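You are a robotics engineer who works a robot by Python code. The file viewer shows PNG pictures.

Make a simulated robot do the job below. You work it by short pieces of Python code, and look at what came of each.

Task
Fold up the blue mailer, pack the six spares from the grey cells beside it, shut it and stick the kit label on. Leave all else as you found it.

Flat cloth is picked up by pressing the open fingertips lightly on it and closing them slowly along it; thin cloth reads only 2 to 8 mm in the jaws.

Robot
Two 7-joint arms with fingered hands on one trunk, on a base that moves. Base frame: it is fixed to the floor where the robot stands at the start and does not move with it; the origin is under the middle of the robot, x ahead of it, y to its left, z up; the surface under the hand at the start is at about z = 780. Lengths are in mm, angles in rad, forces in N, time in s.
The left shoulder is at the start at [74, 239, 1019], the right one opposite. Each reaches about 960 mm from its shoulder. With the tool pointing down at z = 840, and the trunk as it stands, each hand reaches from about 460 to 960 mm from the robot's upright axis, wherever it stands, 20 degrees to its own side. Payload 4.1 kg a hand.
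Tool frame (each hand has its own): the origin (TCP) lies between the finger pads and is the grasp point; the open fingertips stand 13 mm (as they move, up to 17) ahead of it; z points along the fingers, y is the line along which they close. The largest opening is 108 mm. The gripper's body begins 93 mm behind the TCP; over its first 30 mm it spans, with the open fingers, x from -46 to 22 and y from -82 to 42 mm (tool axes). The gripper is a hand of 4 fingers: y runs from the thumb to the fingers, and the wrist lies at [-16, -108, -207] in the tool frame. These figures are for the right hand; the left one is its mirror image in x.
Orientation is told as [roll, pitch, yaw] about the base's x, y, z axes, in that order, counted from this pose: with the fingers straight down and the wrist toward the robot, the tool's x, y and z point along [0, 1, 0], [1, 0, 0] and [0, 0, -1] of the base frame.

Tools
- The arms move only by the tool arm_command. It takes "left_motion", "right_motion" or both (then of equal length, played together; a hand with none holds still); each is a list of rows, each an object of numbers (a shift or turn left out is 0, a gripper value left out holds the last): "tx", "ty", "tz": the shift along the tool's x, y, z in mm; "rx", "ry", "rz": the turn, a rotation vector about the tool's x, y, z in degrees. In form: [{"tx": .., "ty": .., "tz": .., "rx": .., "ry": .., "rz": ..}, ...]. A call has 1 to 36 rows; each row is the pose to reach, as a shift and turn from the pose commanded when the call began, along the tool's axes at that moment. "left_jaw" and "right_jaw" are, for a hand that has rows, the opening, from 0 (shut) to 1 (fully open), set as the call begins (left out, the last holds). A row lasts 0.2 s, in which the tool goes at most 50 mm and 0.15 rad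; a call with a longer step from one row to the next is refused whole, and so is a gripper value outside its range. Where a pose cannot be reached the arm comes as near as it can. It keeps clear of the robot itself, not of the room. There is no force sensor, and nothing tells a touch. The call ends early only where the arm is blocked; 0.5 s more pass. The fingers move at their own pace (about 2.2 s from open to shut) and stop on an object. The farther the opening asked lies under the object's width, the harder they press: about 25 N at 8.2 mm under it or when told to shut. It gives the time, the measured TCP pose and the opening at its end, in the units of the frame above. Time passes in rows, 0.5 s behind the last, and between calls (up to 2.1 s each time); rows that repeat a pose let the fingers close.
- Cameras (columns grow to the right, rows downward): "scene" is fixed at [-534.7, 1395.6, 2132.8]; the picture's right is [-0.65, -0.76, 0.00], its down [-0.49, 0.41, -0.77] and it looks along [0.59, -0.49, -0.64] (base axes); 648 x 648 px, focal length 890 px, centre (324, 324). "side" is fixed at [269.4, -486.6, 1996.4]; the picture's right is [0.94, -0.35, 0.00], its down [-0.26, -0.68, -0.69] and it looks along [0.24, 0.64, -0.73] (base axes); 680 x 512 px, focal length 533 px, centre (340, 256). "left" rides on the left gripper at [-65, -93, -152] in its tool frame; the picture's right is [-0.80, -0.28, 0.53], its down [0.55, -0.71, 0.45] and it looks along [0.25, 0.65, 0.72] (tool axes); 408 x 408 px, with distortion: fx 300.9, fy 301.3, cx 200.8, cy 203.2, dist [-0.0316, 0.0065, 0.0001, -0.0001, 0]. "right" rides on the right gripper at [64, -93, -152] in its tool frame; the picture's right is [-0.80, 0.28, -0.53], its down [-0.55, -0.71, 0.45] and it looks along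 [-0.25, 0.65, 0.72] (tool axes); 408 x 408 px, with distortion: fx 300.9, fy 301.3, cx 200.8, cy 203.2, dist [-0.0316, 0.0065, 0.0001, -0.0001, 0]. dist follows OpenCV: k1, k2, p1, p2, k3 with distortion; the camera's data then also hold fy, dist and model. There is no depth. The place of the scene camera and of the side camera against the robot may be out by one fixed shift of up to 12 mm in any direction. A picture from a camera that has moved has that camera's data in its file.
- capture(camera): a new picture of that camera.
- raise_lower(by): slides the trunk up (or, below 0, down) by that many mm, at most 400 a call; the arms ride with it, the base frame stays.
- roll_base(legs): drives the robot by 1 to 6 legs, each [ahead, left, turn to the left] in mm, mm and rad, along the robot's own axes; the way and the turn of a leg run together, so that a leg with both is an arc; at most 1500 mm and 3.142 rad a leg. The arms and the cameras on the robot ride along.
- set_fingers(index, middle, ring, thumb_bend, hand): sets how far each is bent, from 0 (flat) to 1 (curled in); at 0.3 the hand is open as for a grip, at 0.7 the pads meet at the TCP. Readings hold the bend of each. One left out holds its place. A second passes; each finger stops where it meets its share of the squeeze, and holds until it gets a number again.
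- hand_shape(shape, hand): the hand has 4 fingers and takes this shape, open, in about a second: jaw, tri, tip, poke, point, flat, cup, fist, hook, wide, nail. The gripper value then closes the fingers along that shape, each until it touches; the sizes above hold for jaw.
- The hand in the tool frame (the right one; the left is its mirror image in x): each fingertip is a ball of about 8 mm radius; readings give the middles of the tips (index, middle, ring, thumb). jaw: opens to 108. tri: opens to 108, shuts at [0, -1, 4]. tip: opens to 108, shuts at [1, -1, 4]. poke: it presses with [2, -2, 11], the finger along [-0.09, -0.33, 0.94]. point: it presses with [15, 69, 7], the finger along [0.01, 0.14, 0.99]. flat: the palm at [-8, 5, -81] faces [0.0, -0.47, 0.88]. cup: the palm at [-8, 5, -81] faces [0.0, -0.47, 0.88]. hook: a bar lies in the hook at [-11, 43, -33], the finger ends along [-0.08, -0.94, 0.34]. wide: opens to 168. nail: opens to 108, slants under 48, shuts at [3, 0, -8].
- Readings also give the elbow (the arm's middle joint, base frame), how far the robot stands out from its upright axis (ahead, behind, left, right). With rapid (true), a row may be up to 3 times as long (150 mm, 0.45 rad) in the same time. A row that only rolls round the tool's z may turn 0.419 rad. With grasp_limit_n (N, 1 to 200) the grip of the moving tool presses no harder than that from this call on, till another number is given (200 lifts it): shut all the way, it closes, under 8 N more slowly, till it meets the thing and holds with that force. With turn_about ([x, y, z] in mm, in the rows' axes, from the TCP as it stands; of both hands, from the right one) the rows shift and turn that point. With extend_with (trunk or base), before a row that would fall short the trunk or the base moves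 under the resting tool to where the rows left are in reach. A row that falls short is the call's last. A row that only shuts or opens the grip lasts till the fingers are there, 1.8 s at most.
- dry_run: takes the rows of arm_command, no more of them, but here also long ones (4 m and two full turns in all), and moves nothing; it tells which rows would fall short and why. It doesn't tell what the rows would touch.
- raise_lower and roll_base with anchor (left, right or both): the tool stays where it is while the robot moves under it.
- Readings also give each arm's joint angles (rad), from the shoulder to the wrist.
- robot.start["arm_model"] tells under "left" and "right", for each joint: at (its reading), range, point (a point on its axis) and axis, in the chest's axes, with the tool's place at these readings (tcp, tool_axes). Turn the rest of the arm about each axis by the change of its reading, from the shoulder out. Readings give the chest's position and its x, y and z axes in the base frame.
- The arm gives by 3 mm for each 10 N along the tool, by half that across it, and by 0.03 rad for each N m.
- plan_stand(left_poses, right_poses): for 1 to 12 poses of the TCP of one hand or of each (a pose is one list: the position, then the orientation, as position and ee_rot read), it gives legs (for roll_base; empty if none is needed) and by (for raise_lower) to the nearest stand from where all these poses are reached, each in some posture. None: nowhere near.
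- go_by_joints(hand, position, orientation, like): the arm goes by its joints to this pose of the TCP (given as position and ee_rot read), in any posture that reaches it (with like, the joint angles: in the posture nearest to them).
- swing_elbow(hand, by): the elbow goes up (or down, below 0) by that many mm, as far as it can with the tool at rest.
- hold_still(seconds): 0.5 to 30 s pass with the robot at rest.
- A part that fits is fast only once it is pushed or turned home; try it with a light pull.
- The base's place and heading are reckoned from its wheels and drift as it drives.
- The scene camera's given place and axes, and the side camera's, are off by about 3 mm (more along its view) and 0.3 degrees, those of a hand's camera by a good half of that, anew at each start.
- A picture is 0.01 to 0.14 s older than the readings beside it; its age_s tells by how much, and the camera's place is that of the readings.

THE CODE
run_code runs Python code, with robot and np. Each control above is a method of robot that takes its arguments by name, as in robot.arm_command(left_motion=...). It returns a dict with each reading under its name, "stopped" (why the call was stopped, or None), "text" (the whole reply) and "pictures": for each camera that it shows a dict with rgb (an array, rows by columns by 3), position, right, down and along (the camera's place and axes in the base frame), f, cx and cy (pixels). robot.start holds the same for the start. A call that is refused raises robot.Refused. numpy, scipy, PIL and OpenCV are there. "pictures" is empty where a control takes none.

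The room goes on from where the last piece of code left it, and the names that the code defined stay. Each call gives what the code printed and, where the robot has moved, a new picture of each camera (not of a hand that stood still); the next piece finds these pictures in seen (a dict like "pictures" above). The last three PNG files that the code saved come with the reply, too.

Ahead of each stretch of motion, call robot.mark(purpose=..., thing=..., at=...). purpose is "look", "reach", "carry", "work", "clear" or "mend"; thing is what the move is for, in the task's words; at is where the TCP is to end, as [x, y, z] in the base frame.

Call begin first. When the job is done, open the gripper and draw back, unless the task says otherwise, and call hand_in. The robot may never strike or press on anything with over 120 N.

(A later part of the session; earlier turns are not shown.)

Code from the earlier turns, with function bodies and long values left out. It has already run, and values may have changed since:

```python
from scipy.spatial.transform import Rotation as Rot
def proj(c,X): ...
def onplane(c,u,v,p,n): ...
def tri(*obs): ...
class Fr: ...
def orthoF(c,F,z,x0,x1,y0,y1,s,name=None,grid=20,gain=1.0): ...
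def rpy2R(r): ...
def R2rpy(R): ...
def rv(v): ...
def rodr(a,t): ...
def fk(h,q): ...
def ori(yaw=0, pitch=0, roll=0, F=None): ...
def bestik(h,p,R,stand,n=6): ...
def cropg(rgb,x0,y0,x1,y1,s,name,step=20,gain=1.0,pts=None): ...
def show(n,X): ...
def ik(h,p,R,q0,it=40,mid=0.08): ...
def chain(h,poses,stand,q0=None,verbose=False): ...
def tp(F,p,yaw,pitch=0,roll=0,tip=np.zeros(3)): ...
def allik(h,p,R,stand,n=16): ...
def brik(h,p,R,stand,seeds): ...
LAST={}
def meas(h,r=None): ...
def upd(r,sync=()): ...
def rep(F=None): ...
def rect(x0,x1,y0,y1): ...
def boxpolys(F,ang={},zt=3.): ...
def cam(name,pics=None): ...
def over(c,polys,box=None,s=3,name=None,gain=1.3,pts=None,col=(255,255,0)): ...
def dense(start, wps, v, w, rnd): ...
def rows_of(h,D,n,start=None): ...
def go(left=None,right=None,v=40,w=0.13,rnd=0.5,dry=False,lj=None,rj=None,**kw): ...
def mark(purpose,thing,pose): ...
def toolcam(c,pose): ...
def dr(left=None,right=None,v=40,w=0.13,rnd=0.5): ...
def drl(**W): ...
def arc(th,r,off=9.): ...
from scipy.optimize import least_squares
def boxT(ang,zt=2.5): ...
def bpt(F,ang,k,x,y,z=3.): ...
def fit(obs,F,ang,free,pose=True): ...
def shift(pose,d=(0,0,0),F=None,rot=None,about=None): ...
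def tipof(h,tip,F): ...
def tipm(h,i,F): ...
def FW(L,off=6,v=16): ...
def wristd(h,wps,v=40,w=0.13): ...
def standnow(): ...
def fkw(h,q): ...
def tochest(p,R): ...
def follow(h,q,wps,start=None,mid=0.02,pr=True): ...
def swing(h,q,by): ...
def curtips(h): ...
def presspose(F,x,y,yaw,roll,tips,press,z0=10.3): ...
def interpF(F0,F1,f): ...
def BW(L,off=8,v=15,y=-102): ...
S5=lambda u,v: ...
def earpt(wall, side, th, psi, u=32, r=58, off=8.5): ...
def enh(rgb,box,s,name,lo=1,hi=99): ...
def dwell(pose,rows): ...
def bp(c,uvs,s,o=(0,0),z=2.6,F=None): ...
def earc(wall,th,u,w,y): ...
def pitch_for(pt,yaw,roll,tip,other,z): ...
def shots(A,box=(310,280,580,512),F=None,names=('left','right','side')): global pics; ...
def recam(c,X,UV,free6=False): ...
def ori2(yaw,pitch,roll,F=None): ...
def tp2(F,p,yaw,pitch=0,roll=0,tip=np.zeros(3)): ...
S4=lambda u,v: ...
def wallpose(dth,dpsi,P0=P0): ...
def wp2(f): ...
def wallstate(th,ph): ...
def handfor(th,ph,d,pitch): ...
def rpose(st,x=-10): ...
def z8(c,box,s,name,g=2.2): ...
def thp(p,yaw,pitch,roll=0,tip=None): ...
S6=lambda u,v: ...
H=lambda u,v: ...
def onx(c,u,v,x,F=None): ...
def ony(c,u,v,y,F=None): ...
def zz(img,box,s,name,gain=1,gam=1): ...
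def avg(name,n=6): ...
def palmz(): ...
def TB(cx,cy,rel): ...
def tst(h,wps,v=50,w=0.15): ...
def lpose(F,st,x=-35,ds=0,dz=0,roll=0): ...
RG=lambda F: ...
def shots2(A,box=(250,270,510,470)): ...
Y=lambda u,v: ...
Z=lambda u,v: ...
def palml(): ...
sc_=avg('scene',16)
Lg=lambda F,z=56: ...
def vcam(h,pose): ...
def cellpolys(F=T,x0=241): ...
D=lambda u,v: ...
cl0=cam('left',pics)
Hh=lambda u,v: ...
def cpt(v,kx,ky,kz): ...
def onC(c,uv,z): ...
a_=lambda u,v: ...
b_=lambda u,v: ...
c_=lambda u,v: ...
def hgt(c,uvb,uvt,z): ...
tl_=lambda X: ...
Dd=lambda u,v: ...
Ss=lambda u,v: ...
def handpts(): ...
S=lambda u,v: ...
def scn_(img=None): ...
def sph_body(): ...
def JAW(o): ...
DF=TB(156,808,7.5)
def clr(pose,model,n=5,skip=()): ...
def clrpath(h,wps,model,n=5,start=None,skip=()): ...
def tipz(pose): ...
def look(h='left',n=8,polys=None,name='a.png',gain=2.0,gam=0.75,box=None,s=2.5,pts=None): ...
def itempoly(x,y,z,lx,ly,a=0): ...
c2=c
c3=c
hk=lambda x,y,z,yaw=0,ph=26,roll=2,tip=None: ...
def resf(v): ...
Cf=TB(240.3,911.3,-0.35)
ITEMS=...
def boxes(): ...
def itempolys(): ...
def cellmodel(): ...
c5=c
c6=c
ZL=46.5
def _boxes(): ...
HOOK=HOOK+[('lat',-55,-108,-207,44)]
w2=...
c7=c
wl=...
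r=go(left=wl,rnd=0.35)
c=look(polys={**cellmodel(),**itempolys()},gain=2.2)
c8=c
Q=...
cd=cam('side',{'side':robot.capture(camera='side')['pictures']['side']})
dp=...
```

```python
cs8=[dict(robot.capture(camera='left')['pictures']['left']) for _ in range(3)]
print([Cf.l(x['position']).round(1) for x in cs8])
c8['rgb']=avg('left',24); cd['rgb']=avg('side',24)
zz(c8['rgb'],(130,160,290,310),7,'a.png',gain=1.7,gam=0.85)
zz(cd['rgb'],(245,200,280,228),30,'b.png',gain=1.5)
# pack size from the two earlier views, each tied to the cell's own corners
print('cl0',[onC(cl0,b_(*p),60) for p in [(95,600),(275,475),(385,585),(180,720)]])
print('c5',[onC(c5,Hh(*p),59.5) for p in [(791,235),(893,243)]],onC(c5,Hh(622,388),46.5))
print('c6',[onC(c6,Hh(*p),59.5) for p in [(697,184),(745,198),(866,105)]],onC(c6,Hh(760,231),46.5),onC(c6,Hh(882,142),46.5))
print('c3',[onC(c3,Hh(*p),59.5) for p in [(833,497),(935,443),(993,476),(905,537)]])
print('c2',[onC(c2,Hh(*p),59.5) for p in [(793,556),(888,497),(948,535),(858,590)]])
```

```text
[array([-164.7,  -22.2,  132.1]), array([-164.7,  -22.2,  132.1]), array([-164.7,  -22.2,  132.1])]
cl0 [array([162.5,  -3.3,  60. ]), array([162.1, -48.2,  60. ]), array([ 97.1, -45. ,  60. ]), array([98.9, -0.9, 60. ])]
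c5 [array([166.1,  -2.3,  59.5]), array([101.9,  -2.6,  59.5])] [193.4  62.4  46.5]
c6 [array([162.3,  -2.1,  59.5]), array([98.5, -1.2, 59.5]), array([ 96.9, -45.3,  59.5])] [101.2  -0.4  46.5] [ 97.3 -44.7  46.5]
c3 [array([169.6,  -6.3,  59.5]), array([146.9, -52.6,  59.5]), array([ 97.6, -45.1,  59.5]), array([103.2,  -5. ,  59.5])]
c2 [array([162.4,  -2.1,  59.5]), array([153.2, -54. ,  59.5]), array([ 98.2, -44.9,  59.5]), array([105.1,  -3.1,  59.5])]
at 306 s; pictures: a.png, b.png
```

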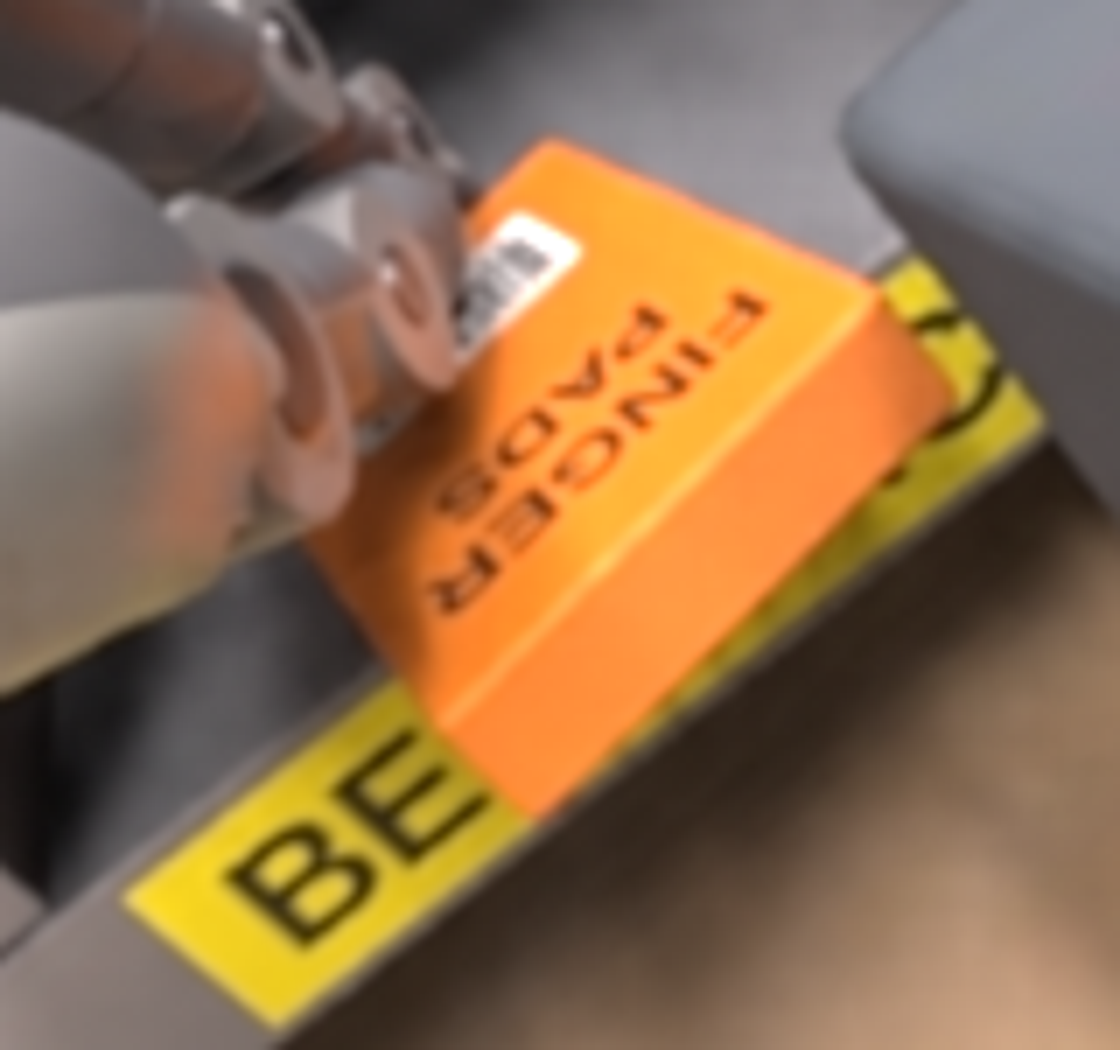

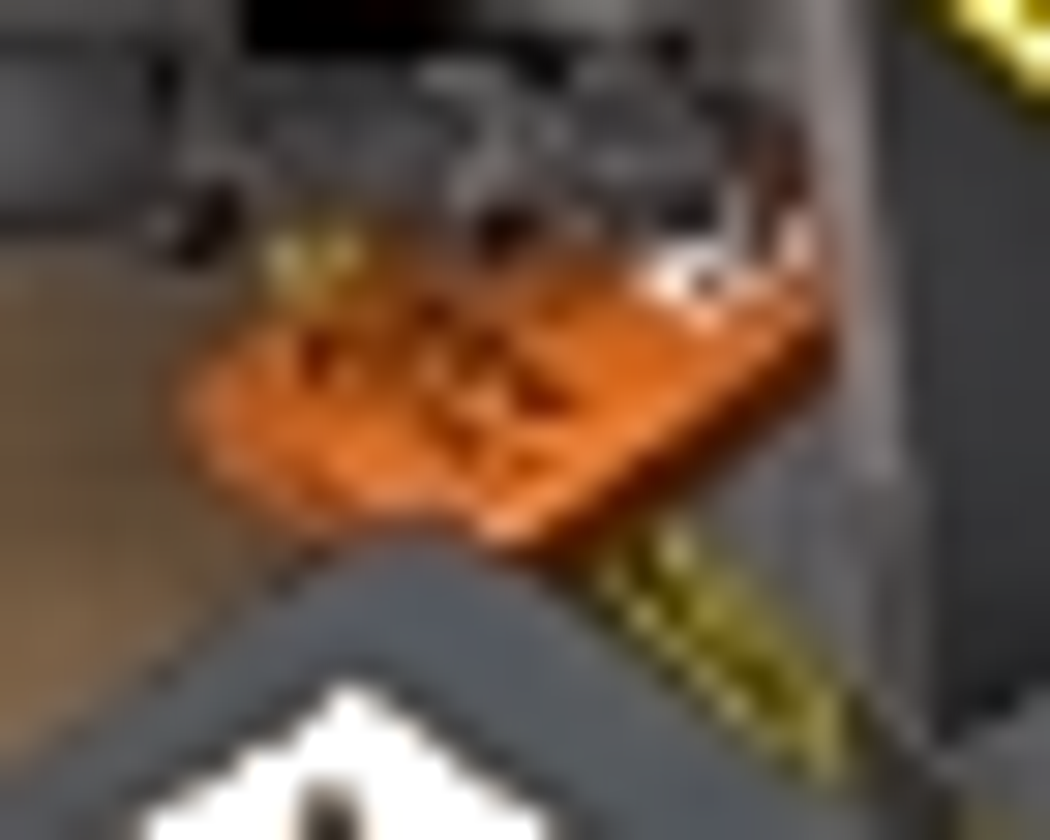

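```python
K=lambda u,v:np.array((130+u/7,160+v/7))
print('label corners',[Cf.l(onplane(c8,*K(*uv),Cf.w((-2.5,0,0)),Cf.R[:,0])).round(1).tolist() for uv in [(122,898),(272,1030)]])
def packfit(c,obs,dims,v0,free_tilt=True,zfix=None):
    def pts(v):
        R=Rot.from_euler('ZY',[v[3],v[4] if free_tilt else 0],degrees=True).as_matrix()
        return [Cf.w(np.array([v[0],v[1],v[2] if zfix is None else zfix])+R@(np.array(s)*dims/2)) for s,_ in obs]
    f=lambda v:np.r_[np.ravel([proj(c,X)-uv for X,(_,uv) in zip(pts(v),obs)]),1e-3*(v-v0)]
    s=least_squares(f,v0); print(s.x.round(1),s.fun[:-5].round(1)); return s.x
obs=[((-1,1,1),K(438,728)),((-1,1,-1),K(537,822)),((-1,-1,1),K(873,285)),((-1,-1,-1),K(958,403)),((1,-1,1),K(553,135))]
for L_ in (64,67):
    v=packfit(c8,obs,np.array([L_,44.5,13]),np.array([0,0,53,12,0.]))
    v=packfit(c8,obs,np.array([L_,44.5,13]),np.array([0,0,53,12,0.]),False)
    v=packfit(c8,obs,np.array([L_,44.5,13]),np.array([0,0,53,12,0.]),False,52.8)
print(tri((c8,*K(438,728)),(cd,245+175/30,200+400/30))[0]@Cf.R-Cf.o@Cf.R)
```

```text
label corners [[-2.5, 57.6, 42.0], [-2.5, 58.0, 20.7]]
[-1.  -0.2 51.2 11.6 -1.8] [-0.7 -1.2  0.6  0.4 -0.2  0.5  0.7  0.4 -0.4  0. ]
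[-2.2 -0.3 51.1 11.7  0. ] [-1.4 -1.4  0.4  0.7 -0.4 -0.3  1.  -0.   0.7  1.6]
[-4.8 -0.5 53.  11.9  0. ] [-2.3 -1.  -0.1  1.4 -0.  -1.3  1.6 -0.6  0.1  0.8]
[ 0.6 -0.1 50.6 11.2 -0.8] [-0.9 -1.4  0.6  0.3 -0.2  0.5  0.9  0.6 -0.6  0.1]
[ 0.1 -0.1 50.6 11.3  0. ] [-1.2 -1.5  0.5  0.5 -0.3  0.2  1.   0.4  0.   0.8]
[-3.5 -0.4 53.  11.5  0. ] [-2.3 -1.  -0.1  1.4  0.2 -1.1  1.9 -0.4 -0.8 -0.2]
[-39.59470043  13.99634732  56.452201  ]
at 306 s; pictures: none, as the robot has not moved
```

```python
wl=[(*hk(52,8,56,-10,28.5,1),3),(*hk(66,8,56,-9,28.5,1),5)]
print(tipz(wl[-1][:2]),clr(wl[-1][:2],HOOK,4,skip=('orange',)))
mark('mend','spare: nudge the orange pack back from the shelf edge',wl[-1])
r=go(left=wl,rnd=0.25,w=0.05)
rep(Cf); print(r['left_fingertips'])
c=look(polys=None,gain=1.7,gam=0.85,box=(130,160,290,310),s=7,n=16)
```

```text
[[66.9, 17.2, 55.5], [68.0, 34.0, 59.2], [35.5, 0.4, 66.0], [38.7, 0.4, 89.4]] [(-2.3, 'wLM', 'mcp'), (1.0, 'f0', 'mid'), (31.5, 'f1', 'palm'), (34.1, 'disp', 'cam')]
t 307.8 stopped None base [-85.2, 326.6, 0.167] chest z 1314.2
left tcp [ 7.3 16.3 29.7] err [-2.5  0.1  0.2] [-0.3  0.1 -0.1] gap 16.3 bend [0.29, 0.3, 0.3, 0.76] 
   tips [[62.9, -2.4, 57.3], [64.3, 17.4, 55.1], [65.6, 34.2, 59.3], [33.0, 0.4, 66.3]] 
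   q [0.079, 0.333, -0.045, 1.536, 0.237, -0.454, 0.098]
right tcp [-267.9 -616.7  191.6] err [-0.8  1.7  2.3] [-0.1 -0.1 -0. ] gap 54.9 bend [0.34, 0.36, 0.33, 0.42] 
   tips [[-226.7, -577.1, 199.5], [-219.9, -591.4, 198.4], [-206.1, -605.1, 203.5], [-276.8, -623.0, 185.5]] 
   q [-0.012, 0.988, -0.304, 2.374, 0.895, -0.932, 0.063]
[[-9.3, 64.1, 3.2], [10.4, 61.4, 4.6], [27.3, 62.1, 0.4], [-11.2, 42.0, -19.0]]
at 308 s; pictures: scene, left, side, a.png
```

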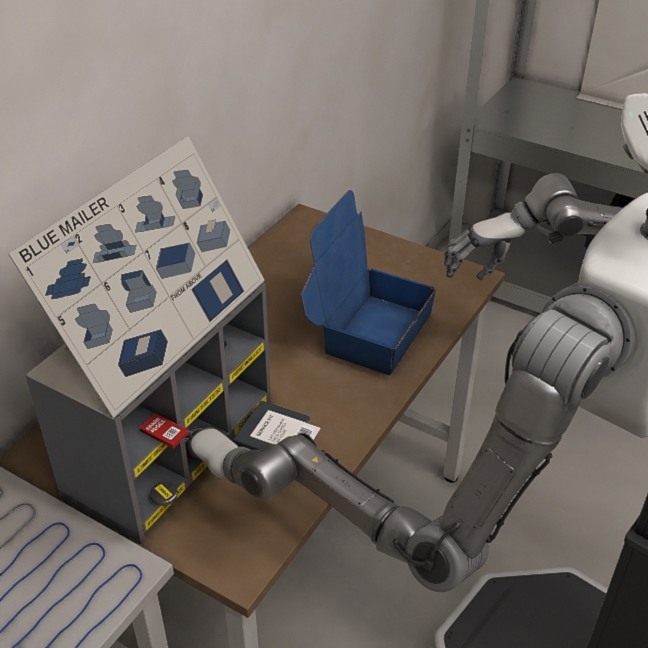

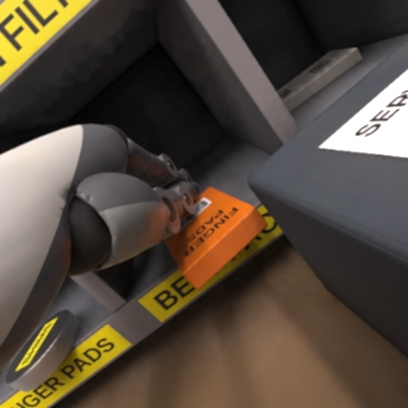

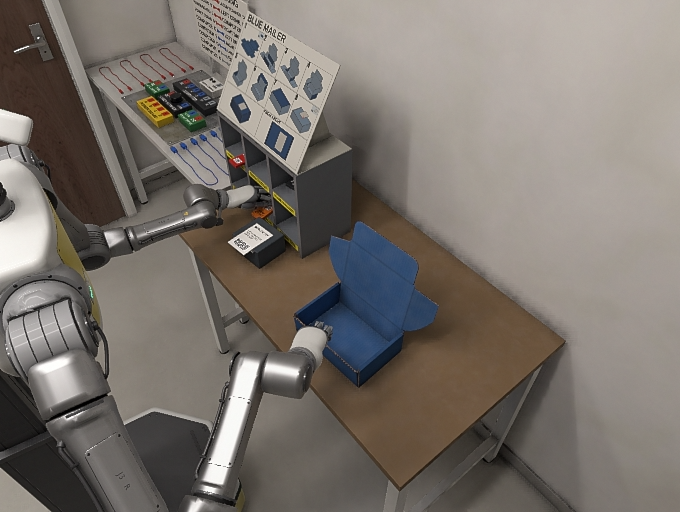

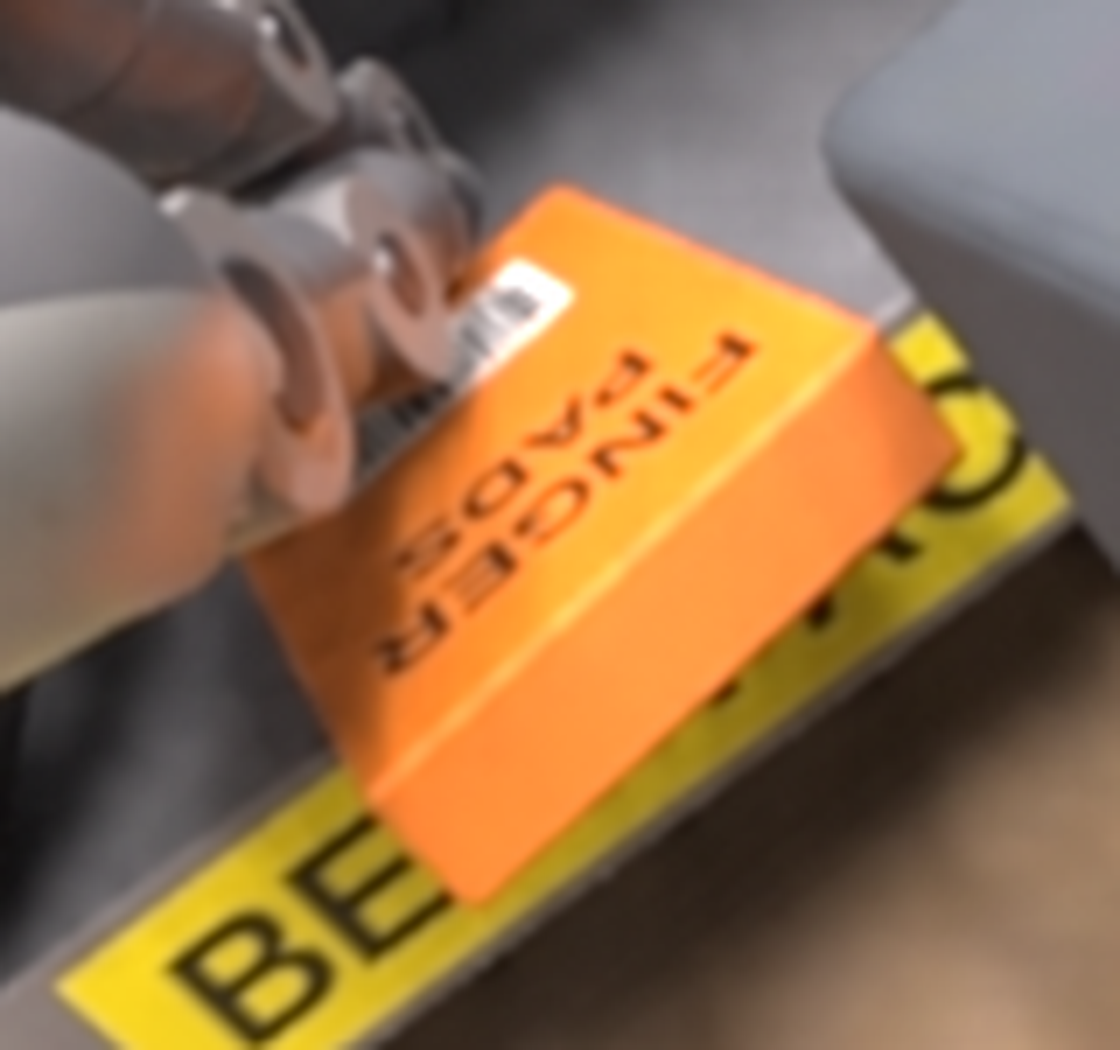

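```python
c9=c
def tipz(pose): return Cf.l(np.array([s[1:4] for s in HOOK if s[0] in ('idx','mid','rng','tht')])@pose[1].T+pose[0]).round(1).tolist()
print('label corners',[Cf.l(onplane(c9,*K(*uv),Cf.w((-2.5,0,0)),Cf.R[:,0])).round(1).tolist() for uv in [(52,988),(925,310),(1072,503)]],[Cf.l(onplane(c8,*K(*uv),Cf.w((-2.5,0,0)),Cf.R[:,0])).round(1).tolist() for uv in [(122,898),(915,256),(1047,418)]])
obs=[((-1,1,1),K(365,800)),((-1,1,-1),K(473,912)),((-1,-1,1),K(872,322)),((-1,-1,-1),K(963,452)),((1,-1,1),K(557,180))]
for L_ in (64,67):
    v=packfit(c9,obs,np.array([L_,44.5,13]),np.array([0,0,53,12,0.]))
    v=packfit(c9,obs,np.array([L_,44.5,13]),np.array([0,0,53,12,0.]),False)
cd2=avg('side',24); zz(np.hstack([cd['rgb'][200:228,245:280],cd2[200:228,245:280]]),(0,0,70,28),16,'b.png',gain=1.5)
```

```text
label corners [[-2.5, 58.6, 42.8], [-2.5, -32.9, 43.5], [-2.5, -33.0, 21.5]] [[-2.5, 57.6, 42.0], [-2.5, -34.3, 42.3], [-2.5, -34.8, 20.8]]
[-1.2  0.4 52.3 11.8 -1.6] [-1.  -1.4  1.3  0.5 -0.9  0.   1.   1.1 -0.5 -0.2]
[-2.   0.3 52.  11.9  0. ] [-1.6 -1.7  1.1  0.8 -1.2 -0.7  1.3  0.7  0.7  1.4]
[ 0.3  0.5 51.8 11.4 -0.8] [-1.1 -1.7  1.3  0.5 -0.9  0.1  1.2  1.3 -0.6 -0.1]
[-0.1  0.5 51.7 11.5  0. ] [-1.4 -1.8  1.2  0.6 -1.  -0.3  1.3  1.1  0.   0.7]
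at 308 s; pictures: b.png
```

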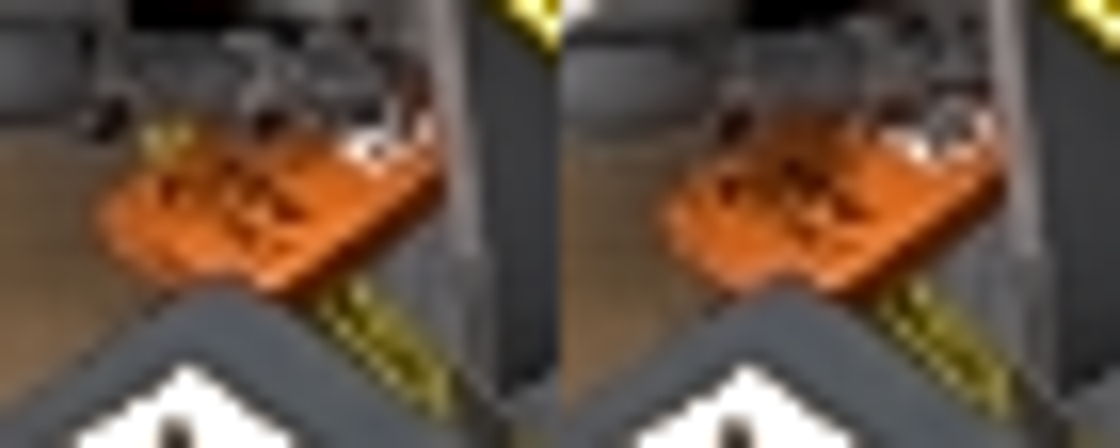

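```python
wl=[(*hk(65,8,58.5,-9,27,1),3),(*hk(54,8,60,-9,26,1),7)]
mark('mend','spare: see that the orange pack stays on its shelf',wl[-1])
r=go(left=wl,rnd=0.25,w=0.05)
rep(Cf)
c=look(polys=None,gain=1.7,gam=0.85,box=(130,160,290,310),s=7,n=16)
cd3=avg('side',24); zz(np.hstack([cd2[200:228,245:280],cd3[200:228,245:280]]),(0,0,70,28),16,'b.png',gain=1.5)
```

```text
t 309.1 stopped None base [-85.2, 326.6, 0.167] chest z 1314.2
left tcp [-4.2 19.  35.3] err [-0.9  2.7 -0.7] [ 0.1  0.1 -0. ] gap 16.3 bend [0.29, 0.3, 0.3, 0.76] 
   tips [[52.6, 0.1, 60.2], [53.9, 19.9, 58.2], [55.3, 36.7, 62.6], [23.0, 2.6, 70.5]] 
   q [0.061, 0.349, -0.049, 1.597, 0.229, -0.543, 0.117]
right tcp [-267.8 -616.6  191.6] err [-0.8  1.8  2.3] [-0.1 -0.1 -0. ] gap 54.9 bend [0.34, 0.36, 0.33, 0.42] 
   tips [[-226.7, -577.0, 199.5], [-219.9, -591.3, 198.4], [-206.0, -605.0, 203.5], [-276.8, -622.9, 185.5]] 
   q [-0.012, 0.988, -0.302, 2.374, 0.895, -0.932, 0.063]
at 309 s; pictures: scene, left, side, a.png, b.png
```

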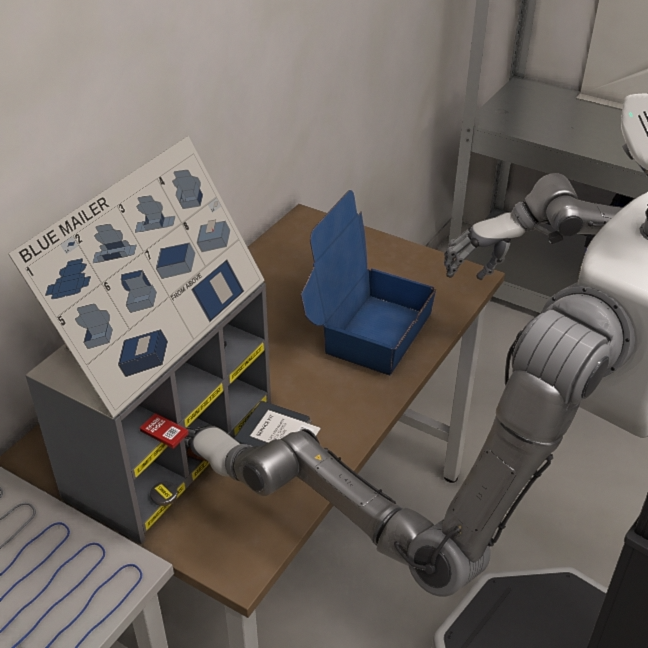

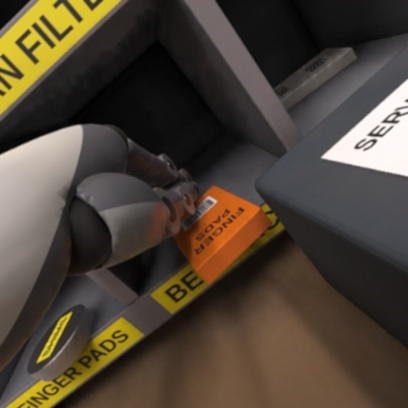

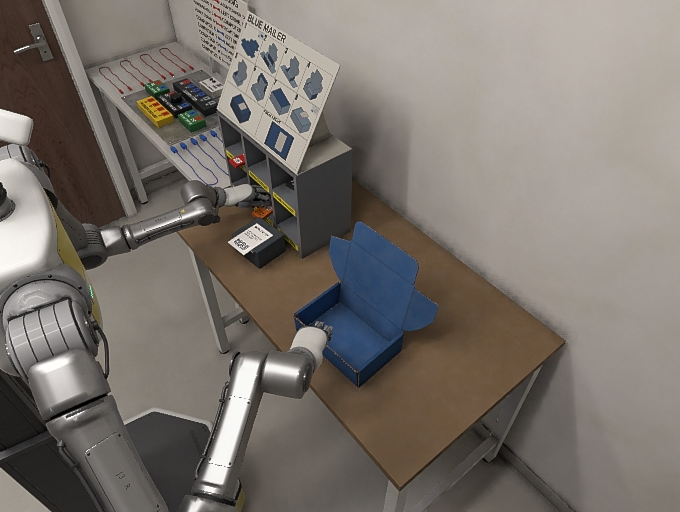

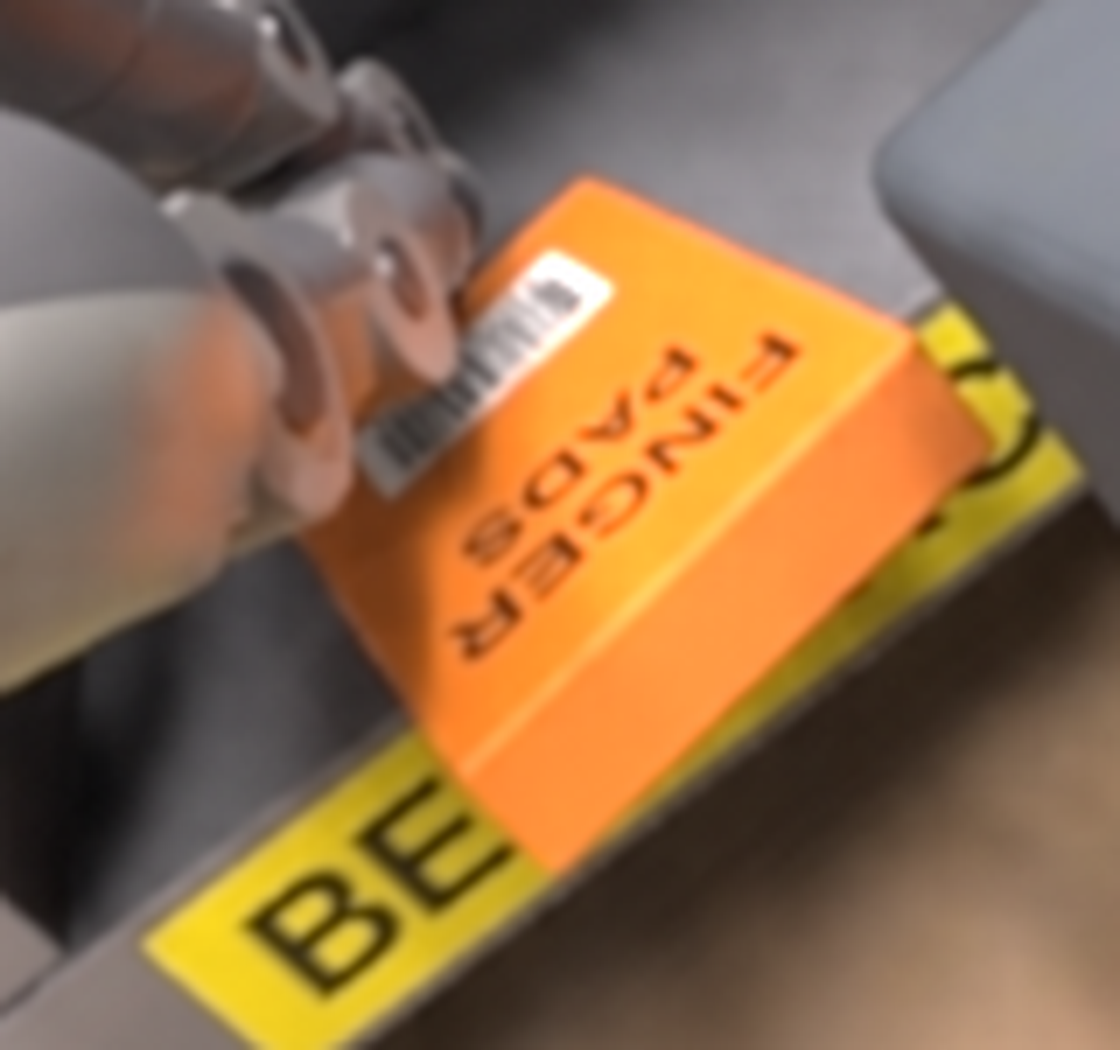

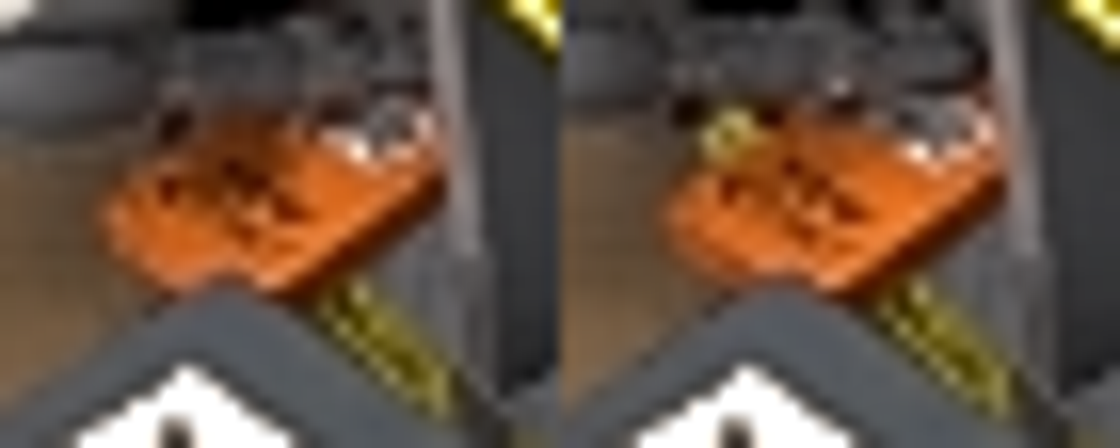

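```python
ITEMS['orange']=(-1,0,ZL,66,45,13,11.7); ITEMS['light']=(123,-132,ZL,56,92,10.5,-9)
o=Cf.w((-85,-98.5,0)); DF=Fr(o[0],o[1],np.degrees(Cf.a)+7.5)
print(Cf.l(DF.w(np.array([(55,59,0),(55,-59,0),(-55,-59,0),(-55,59,0)],float))).round())
w2=[(*hk(54,8,73,-8,25,1),12),hk(15,5,82,-6,24,1),hk(-24,-12,93,-3,24,1),hk(-27,-110,93,0,24,2),hk(-8,-131,88,0,24,2),hk(25,-132,74,0,26,2),(*hk(110,-132,70,0,30,2),34),(*hk(160,-132,68.5,0,34,2),20),(*hk(169,-132,65,0,33.5,2),8),(*hk(169,-132,57,0,31.5,2),6)]
print(clrpath('left',w2,HOOK,9),dr(left=w2),wristd('left',w2))
for P in w2[-3:]: print(clr(P[:2],HOOK,6))
wl=[(*hk(160,-132,56,0,30,2),7),(*hk(140,-134,55.5,0,27,2),14),(*hk(100,-138,55.5,-2,22,2),18),(*hk(64,-141,55.5,-3,17,2),12)]
print(clrpath('left',wl+[hk(48,-143,55.5,-3,15,2)],HOOK,6,start=w2[-1][:2],skip=('light',)))
```

```text
[[ -38.  -33.    0.]
 [ -23. -150.    0.]
 [-132. -164.    0.]
 [-147.  -47.    0.]]
[(0.2, 'light', 'tht'), (2.1, 'f0', 'mid'), (2.4, 'wLM', 'mcp'), (3.9, 'orange', 'tht'), (7.2, 'f1', 'ring'), (7.9, 'disp', 'thi'), (9.9, 'wMR', 'palm'), (10.3, 'back', 'idx'), (13.0, 'label', 'thm')] n=18 every row is in reach [560, 553, 531, 495, 469, 461, 462, 480, 512, 542, 569, 593, 611, 627, 639, 644, 645, 646]
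[(4.9, 'light', 'mid'), (9.0, 'f1', 'ring'), (9.9, 'wMR', 'palm'), (13.6, 'f0', 'mid'), (16.4, 'disp', 'ring'), (16.8, 'label', 'hous')]
[(6.8, 'f1', 'ring'), (7.2, 'light', 'tht'), (9.9, 'wMR', 'palm'), (10.1, 'f0', 'mid'), (10.3, 'back', 'idx'), (15.3, 'label', 'hous')]
[(0.2, 'light', 'tht'), (2.1, 'f0', 'mid'), (7.8, 'f1', 'ring'), (10.1, 'wMR', 'palm'), (10.3, 'back', 'idx'), (14.8, 'disp', 'ring')]
[(0.7, 'f0', 'mid'), (6.6, 'f1', 'ring'), (9.9, 'disp', 'thm'), (10.1, 'wMR', 'palm'), (10.4, 'back', 'idx'), (15.1, 'label', 'hous')]
at 309 s; pictures: scene, side
```

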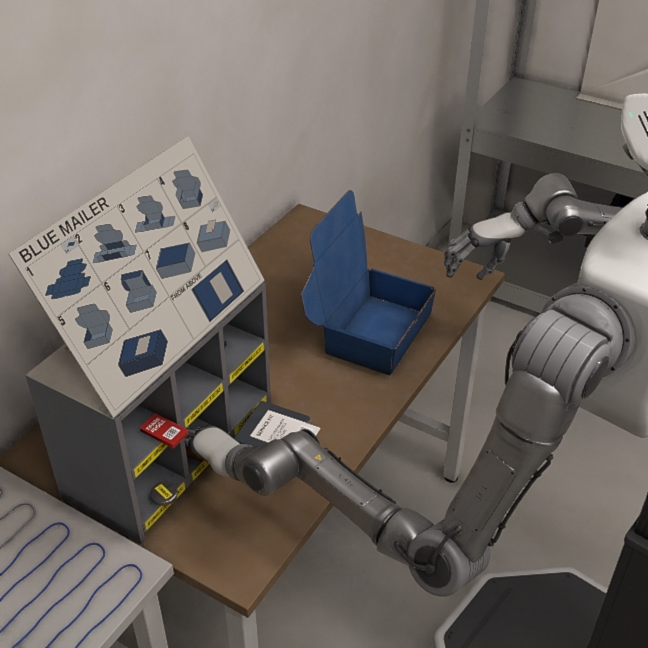

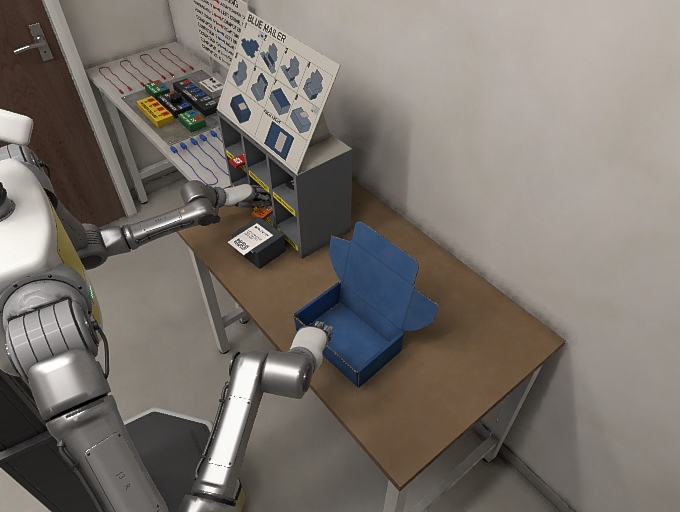

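```python
w2[0]=(*hk(55,7,76,-8,25,1),10)
mark('reach','spare: belt pack, bottom-right cell',w2[-1])
r=go(left=w2,rnd=0.35)
rep(Cf); print(r['left_fingertips'],Cf.l(r['left_elbow']))
c=look(polys={**cellmodel(),**itempolys()},gain=2.5)
over(scn_(avg('scene',8)),None,(125,350,345,530),5,'b.png',gain=1.6)
```

```text
STOPPED stopped in row 15 (left hand): the arm was blocked; the commanded pose is now the measured one clock: 313.3
left_position: [613.9, 710.6, 836.5]
left_ee_rot: [0.037, -0.562, 0.302]
left_finger_gap: 16.3
left_shape: fingers
left_bend: [0.29, 0.3, 0.3, 0.76]
left_fingertips: [[-9.3, 64.1, 3.2], [10.4, 61.4, 4.6], [27.3, 62.1, 0.4], [-11.2, 42.0, -19.0]]
left_joint angles: [0.319, 0.223, -0.323, 1.227, -0.71, -0.52, 1.112]
left_elbow: [79.8, 664.1, 967.6]
right_position: [432.9, 144.3, 971.0]
right_ee_rot: [-0.003, -0.212, 0.937]
right_finger_gap: 54.9
right_shape: fingers
right_bend: [0.34, 0.36, 0.33, 0.42]
right_fingertips: [[8.4, 56.9, 4.0], [-7.2, 54.0, 4.6], [-26.4, 58.3, 0.3], [0.0,
t 313.3 stopped stopped in row 15 (left hand): the arm was blocked; the commanded pose is now the measured one base [-84.9, 326.7, 0.167] chest z 1313.9
left tcp [  80.  -136.7   56.5] err [-33.6  -4.5  29. ] [-0.2 -0.7  0.2] gap 16.3 bend [0.29, 0.3, 0.3, 0.76] 
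   tips [[136.0, -146.8, 87.7], [134.4, -127.0, 85.7], [132.7, -110.3, 90.1], [105.5, -149.0, 94.6]] 
   q [0.319, 0.223, -0.323, 1.227, -0.71, -0.52, 1.112]
right tcp [-269.2 -617.8  191. ] err [-2.1  0.6  1.7] [-0.  -0.2 -0. ] gap 54.9 bend [0.34, 0.36, 0.33, 0.42] 
   tips [[-228.1, -578.2, 199.0], [-221.2, -592.5, 197.9], [-207.4, -606.3, 203.1], [-278.1, -624.2, 184.9]] 
   q [-0.016, 0.99, -0.3, 2.379, 0.895, -0.932, 0.065]
[[-9.3, 64.1, 3.2], [10.4, 61.4, 4.6], [27.3, 62.1, 0.4], [-11.2, 42.0, -19.0]] [-441.7572987   -13.58838448  187.6       ]
at 313 s; pictures: scene, left, side, a.png, b.png
```

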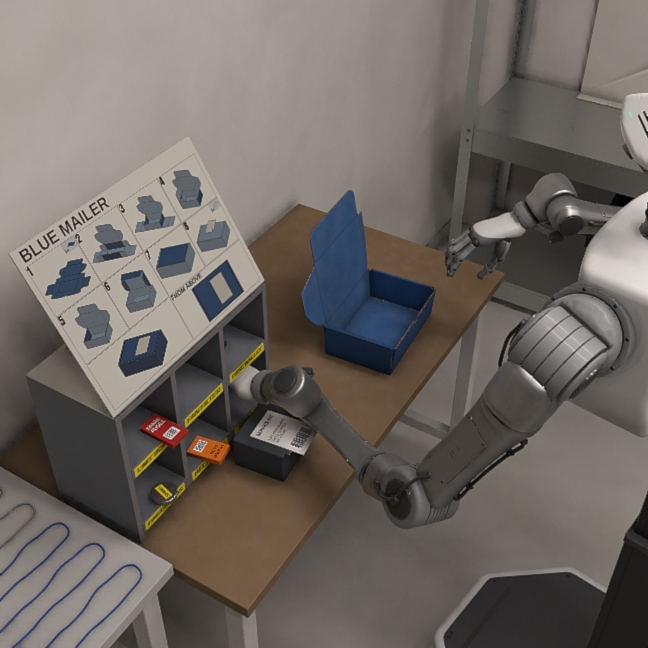

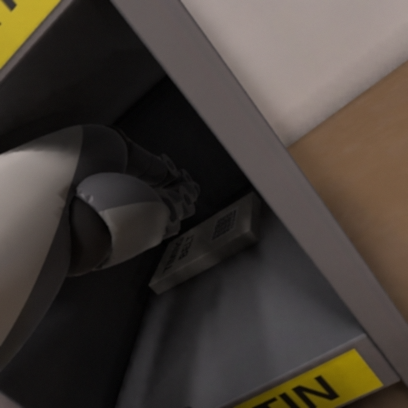

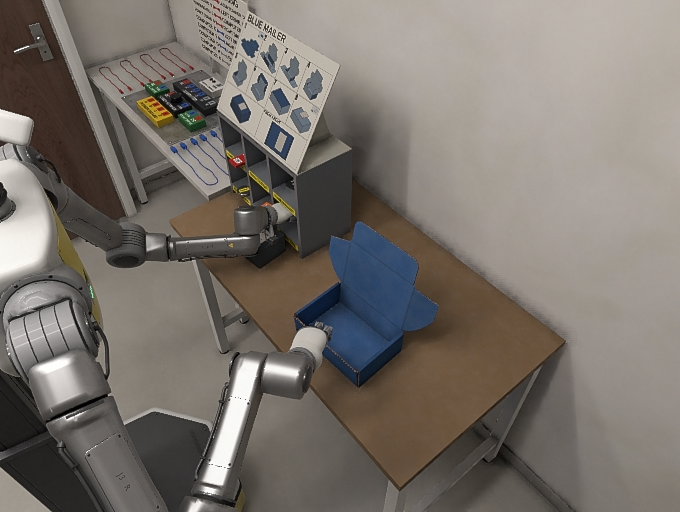

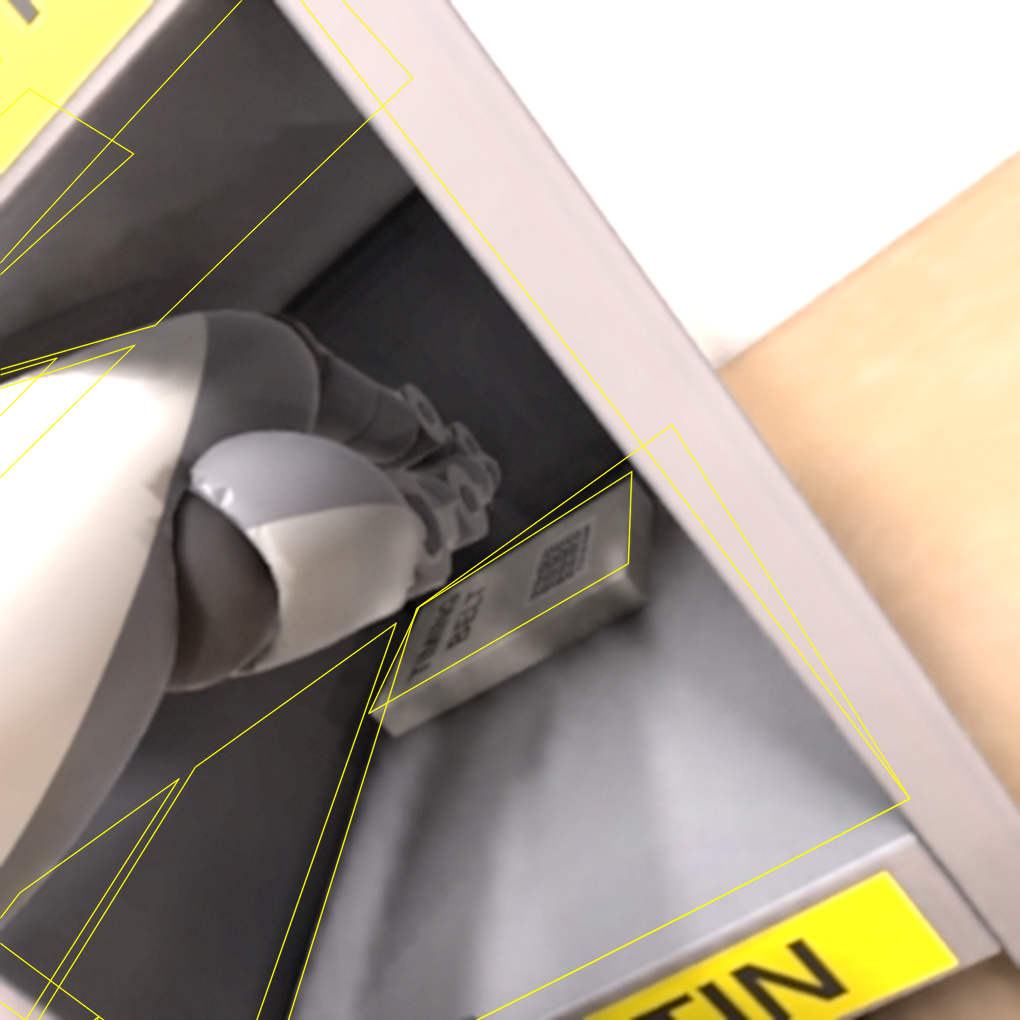

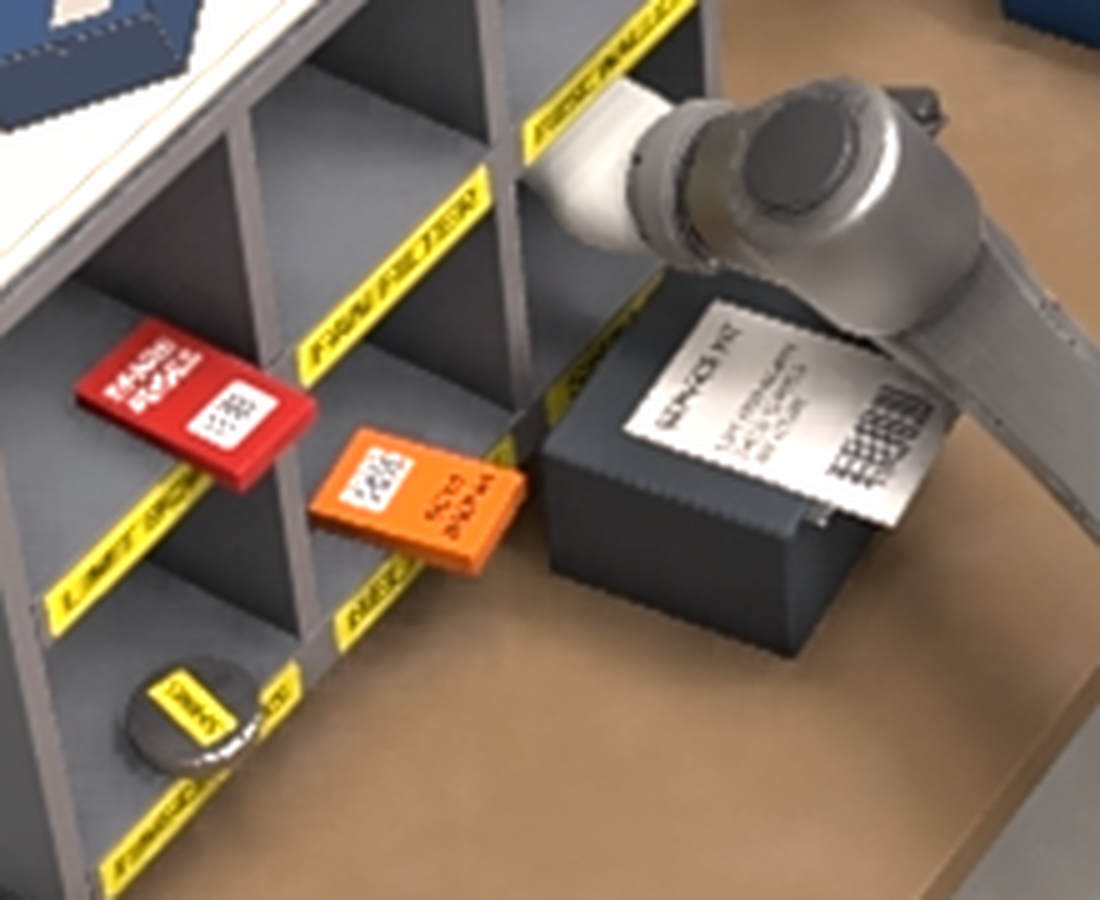

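```python
upd(r,sync=('left',)); print(r['text'][600:])
d=robot.dry_run(left_motion=[{'tz':-10}]); print(d.keys()); print(d['text'])
s_now=avg('scene',16); zz(np.hstack([sc_[395:490,225:330],s_now[395:490,225:330]]),(0,0,210,95),5.5,'a.png',gain=1.3)
def armpts(h,q,r=None):
    r=r or LAST['r']; C_=np.array(r['chest axes']).T; o_=np.array(r['chest position'])
    p,R,pts,axs=fk(h,q); return p@C_.T+o_,pts@C_.T+o_,axs@C_.T
p,pts,axs=armpts('left',r['left_joint angles']); print(Cf.l(p),Cf.l(pts).round(),(axs@Cf.R).round(2))
cs=scn_(s_now); cd=cam('side',{'side':robot.capture(camera='side')['pictures']['side']}); cd['rgb']=avg('side',12)
pp=[pts[5]+axs[5]*t for t in (-120,-80,-40,0,40,80,120)]+[pts[3],pts[4],pts[6]]
over(cs,None,(220,340,460,540),4.5,'b.png',gain=1.5,pts=pp); over(cd,None,(95,185,315,285),5,'c.png',gain=1.5,pts=pp)
```

```text
-12.0, 3.7]]
right_joint angles: [-0.016, 0.99, -0.3, 2.379, 0.895, -0.932, 0.065]
right_elbow: [100.8, -207.2, 1096.9]
left joints allow a turn about the tool's z of: [6.109, -2.618]
trunk travel left (down, up): [-821.0, 119.0]
robot x, y, heading: [-84.9, 326.7, 0.167]
stands out: [825.0, 289.0, 379.0, 640.0]
chest position: [-84.9, 321.8, 1313.9]
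chest axes: [[0.9855, 0.1695, -0.0022], [-0.1695, 0.9855, 0.0011], [0.0024, -0.0007, 1.0]]
stopped in row 15 (left hand): the arm was blocked; the commanded pose is now the measured one
dict_keys(['stopped', 'text', 'every row is in reach', 'left fingertips at the last pose, as now bent (base frame)', 'pictures'])
every row is in reach
left fingertips at the last pose, as now bent (base frame): [[665.0, 718.0, 876.0], [658.0, 736.0, 874.0], [651.0, 752.0, 878.0], [637.0, 706.0, 882.0]]
[  77.03048247 -138.68871128   59.65347169] [[-615. -135.  535.]
 [-598.  -63.  536.]
 [-559.  -45.  430.]
 [-441.  -19.  188.]
 [-346.  -55.  146.]
 [-125. -126.  177.]
 [ -74. -126.  157.]] [[-0.14 -0.94 -0.3 ]
 [ 0.92 -0.23  0.3 ]
 [-0.34 -0.16  0.93]
 [-0.45 -0.84 -0.31]
 [-0.89  0.44  0.11]
 [-0.31 -0.42 -0.85]
 [-0.94 -0.01  0.35]]
at 313 s; pictures: scene, side, a.png, b.png, c.png
```

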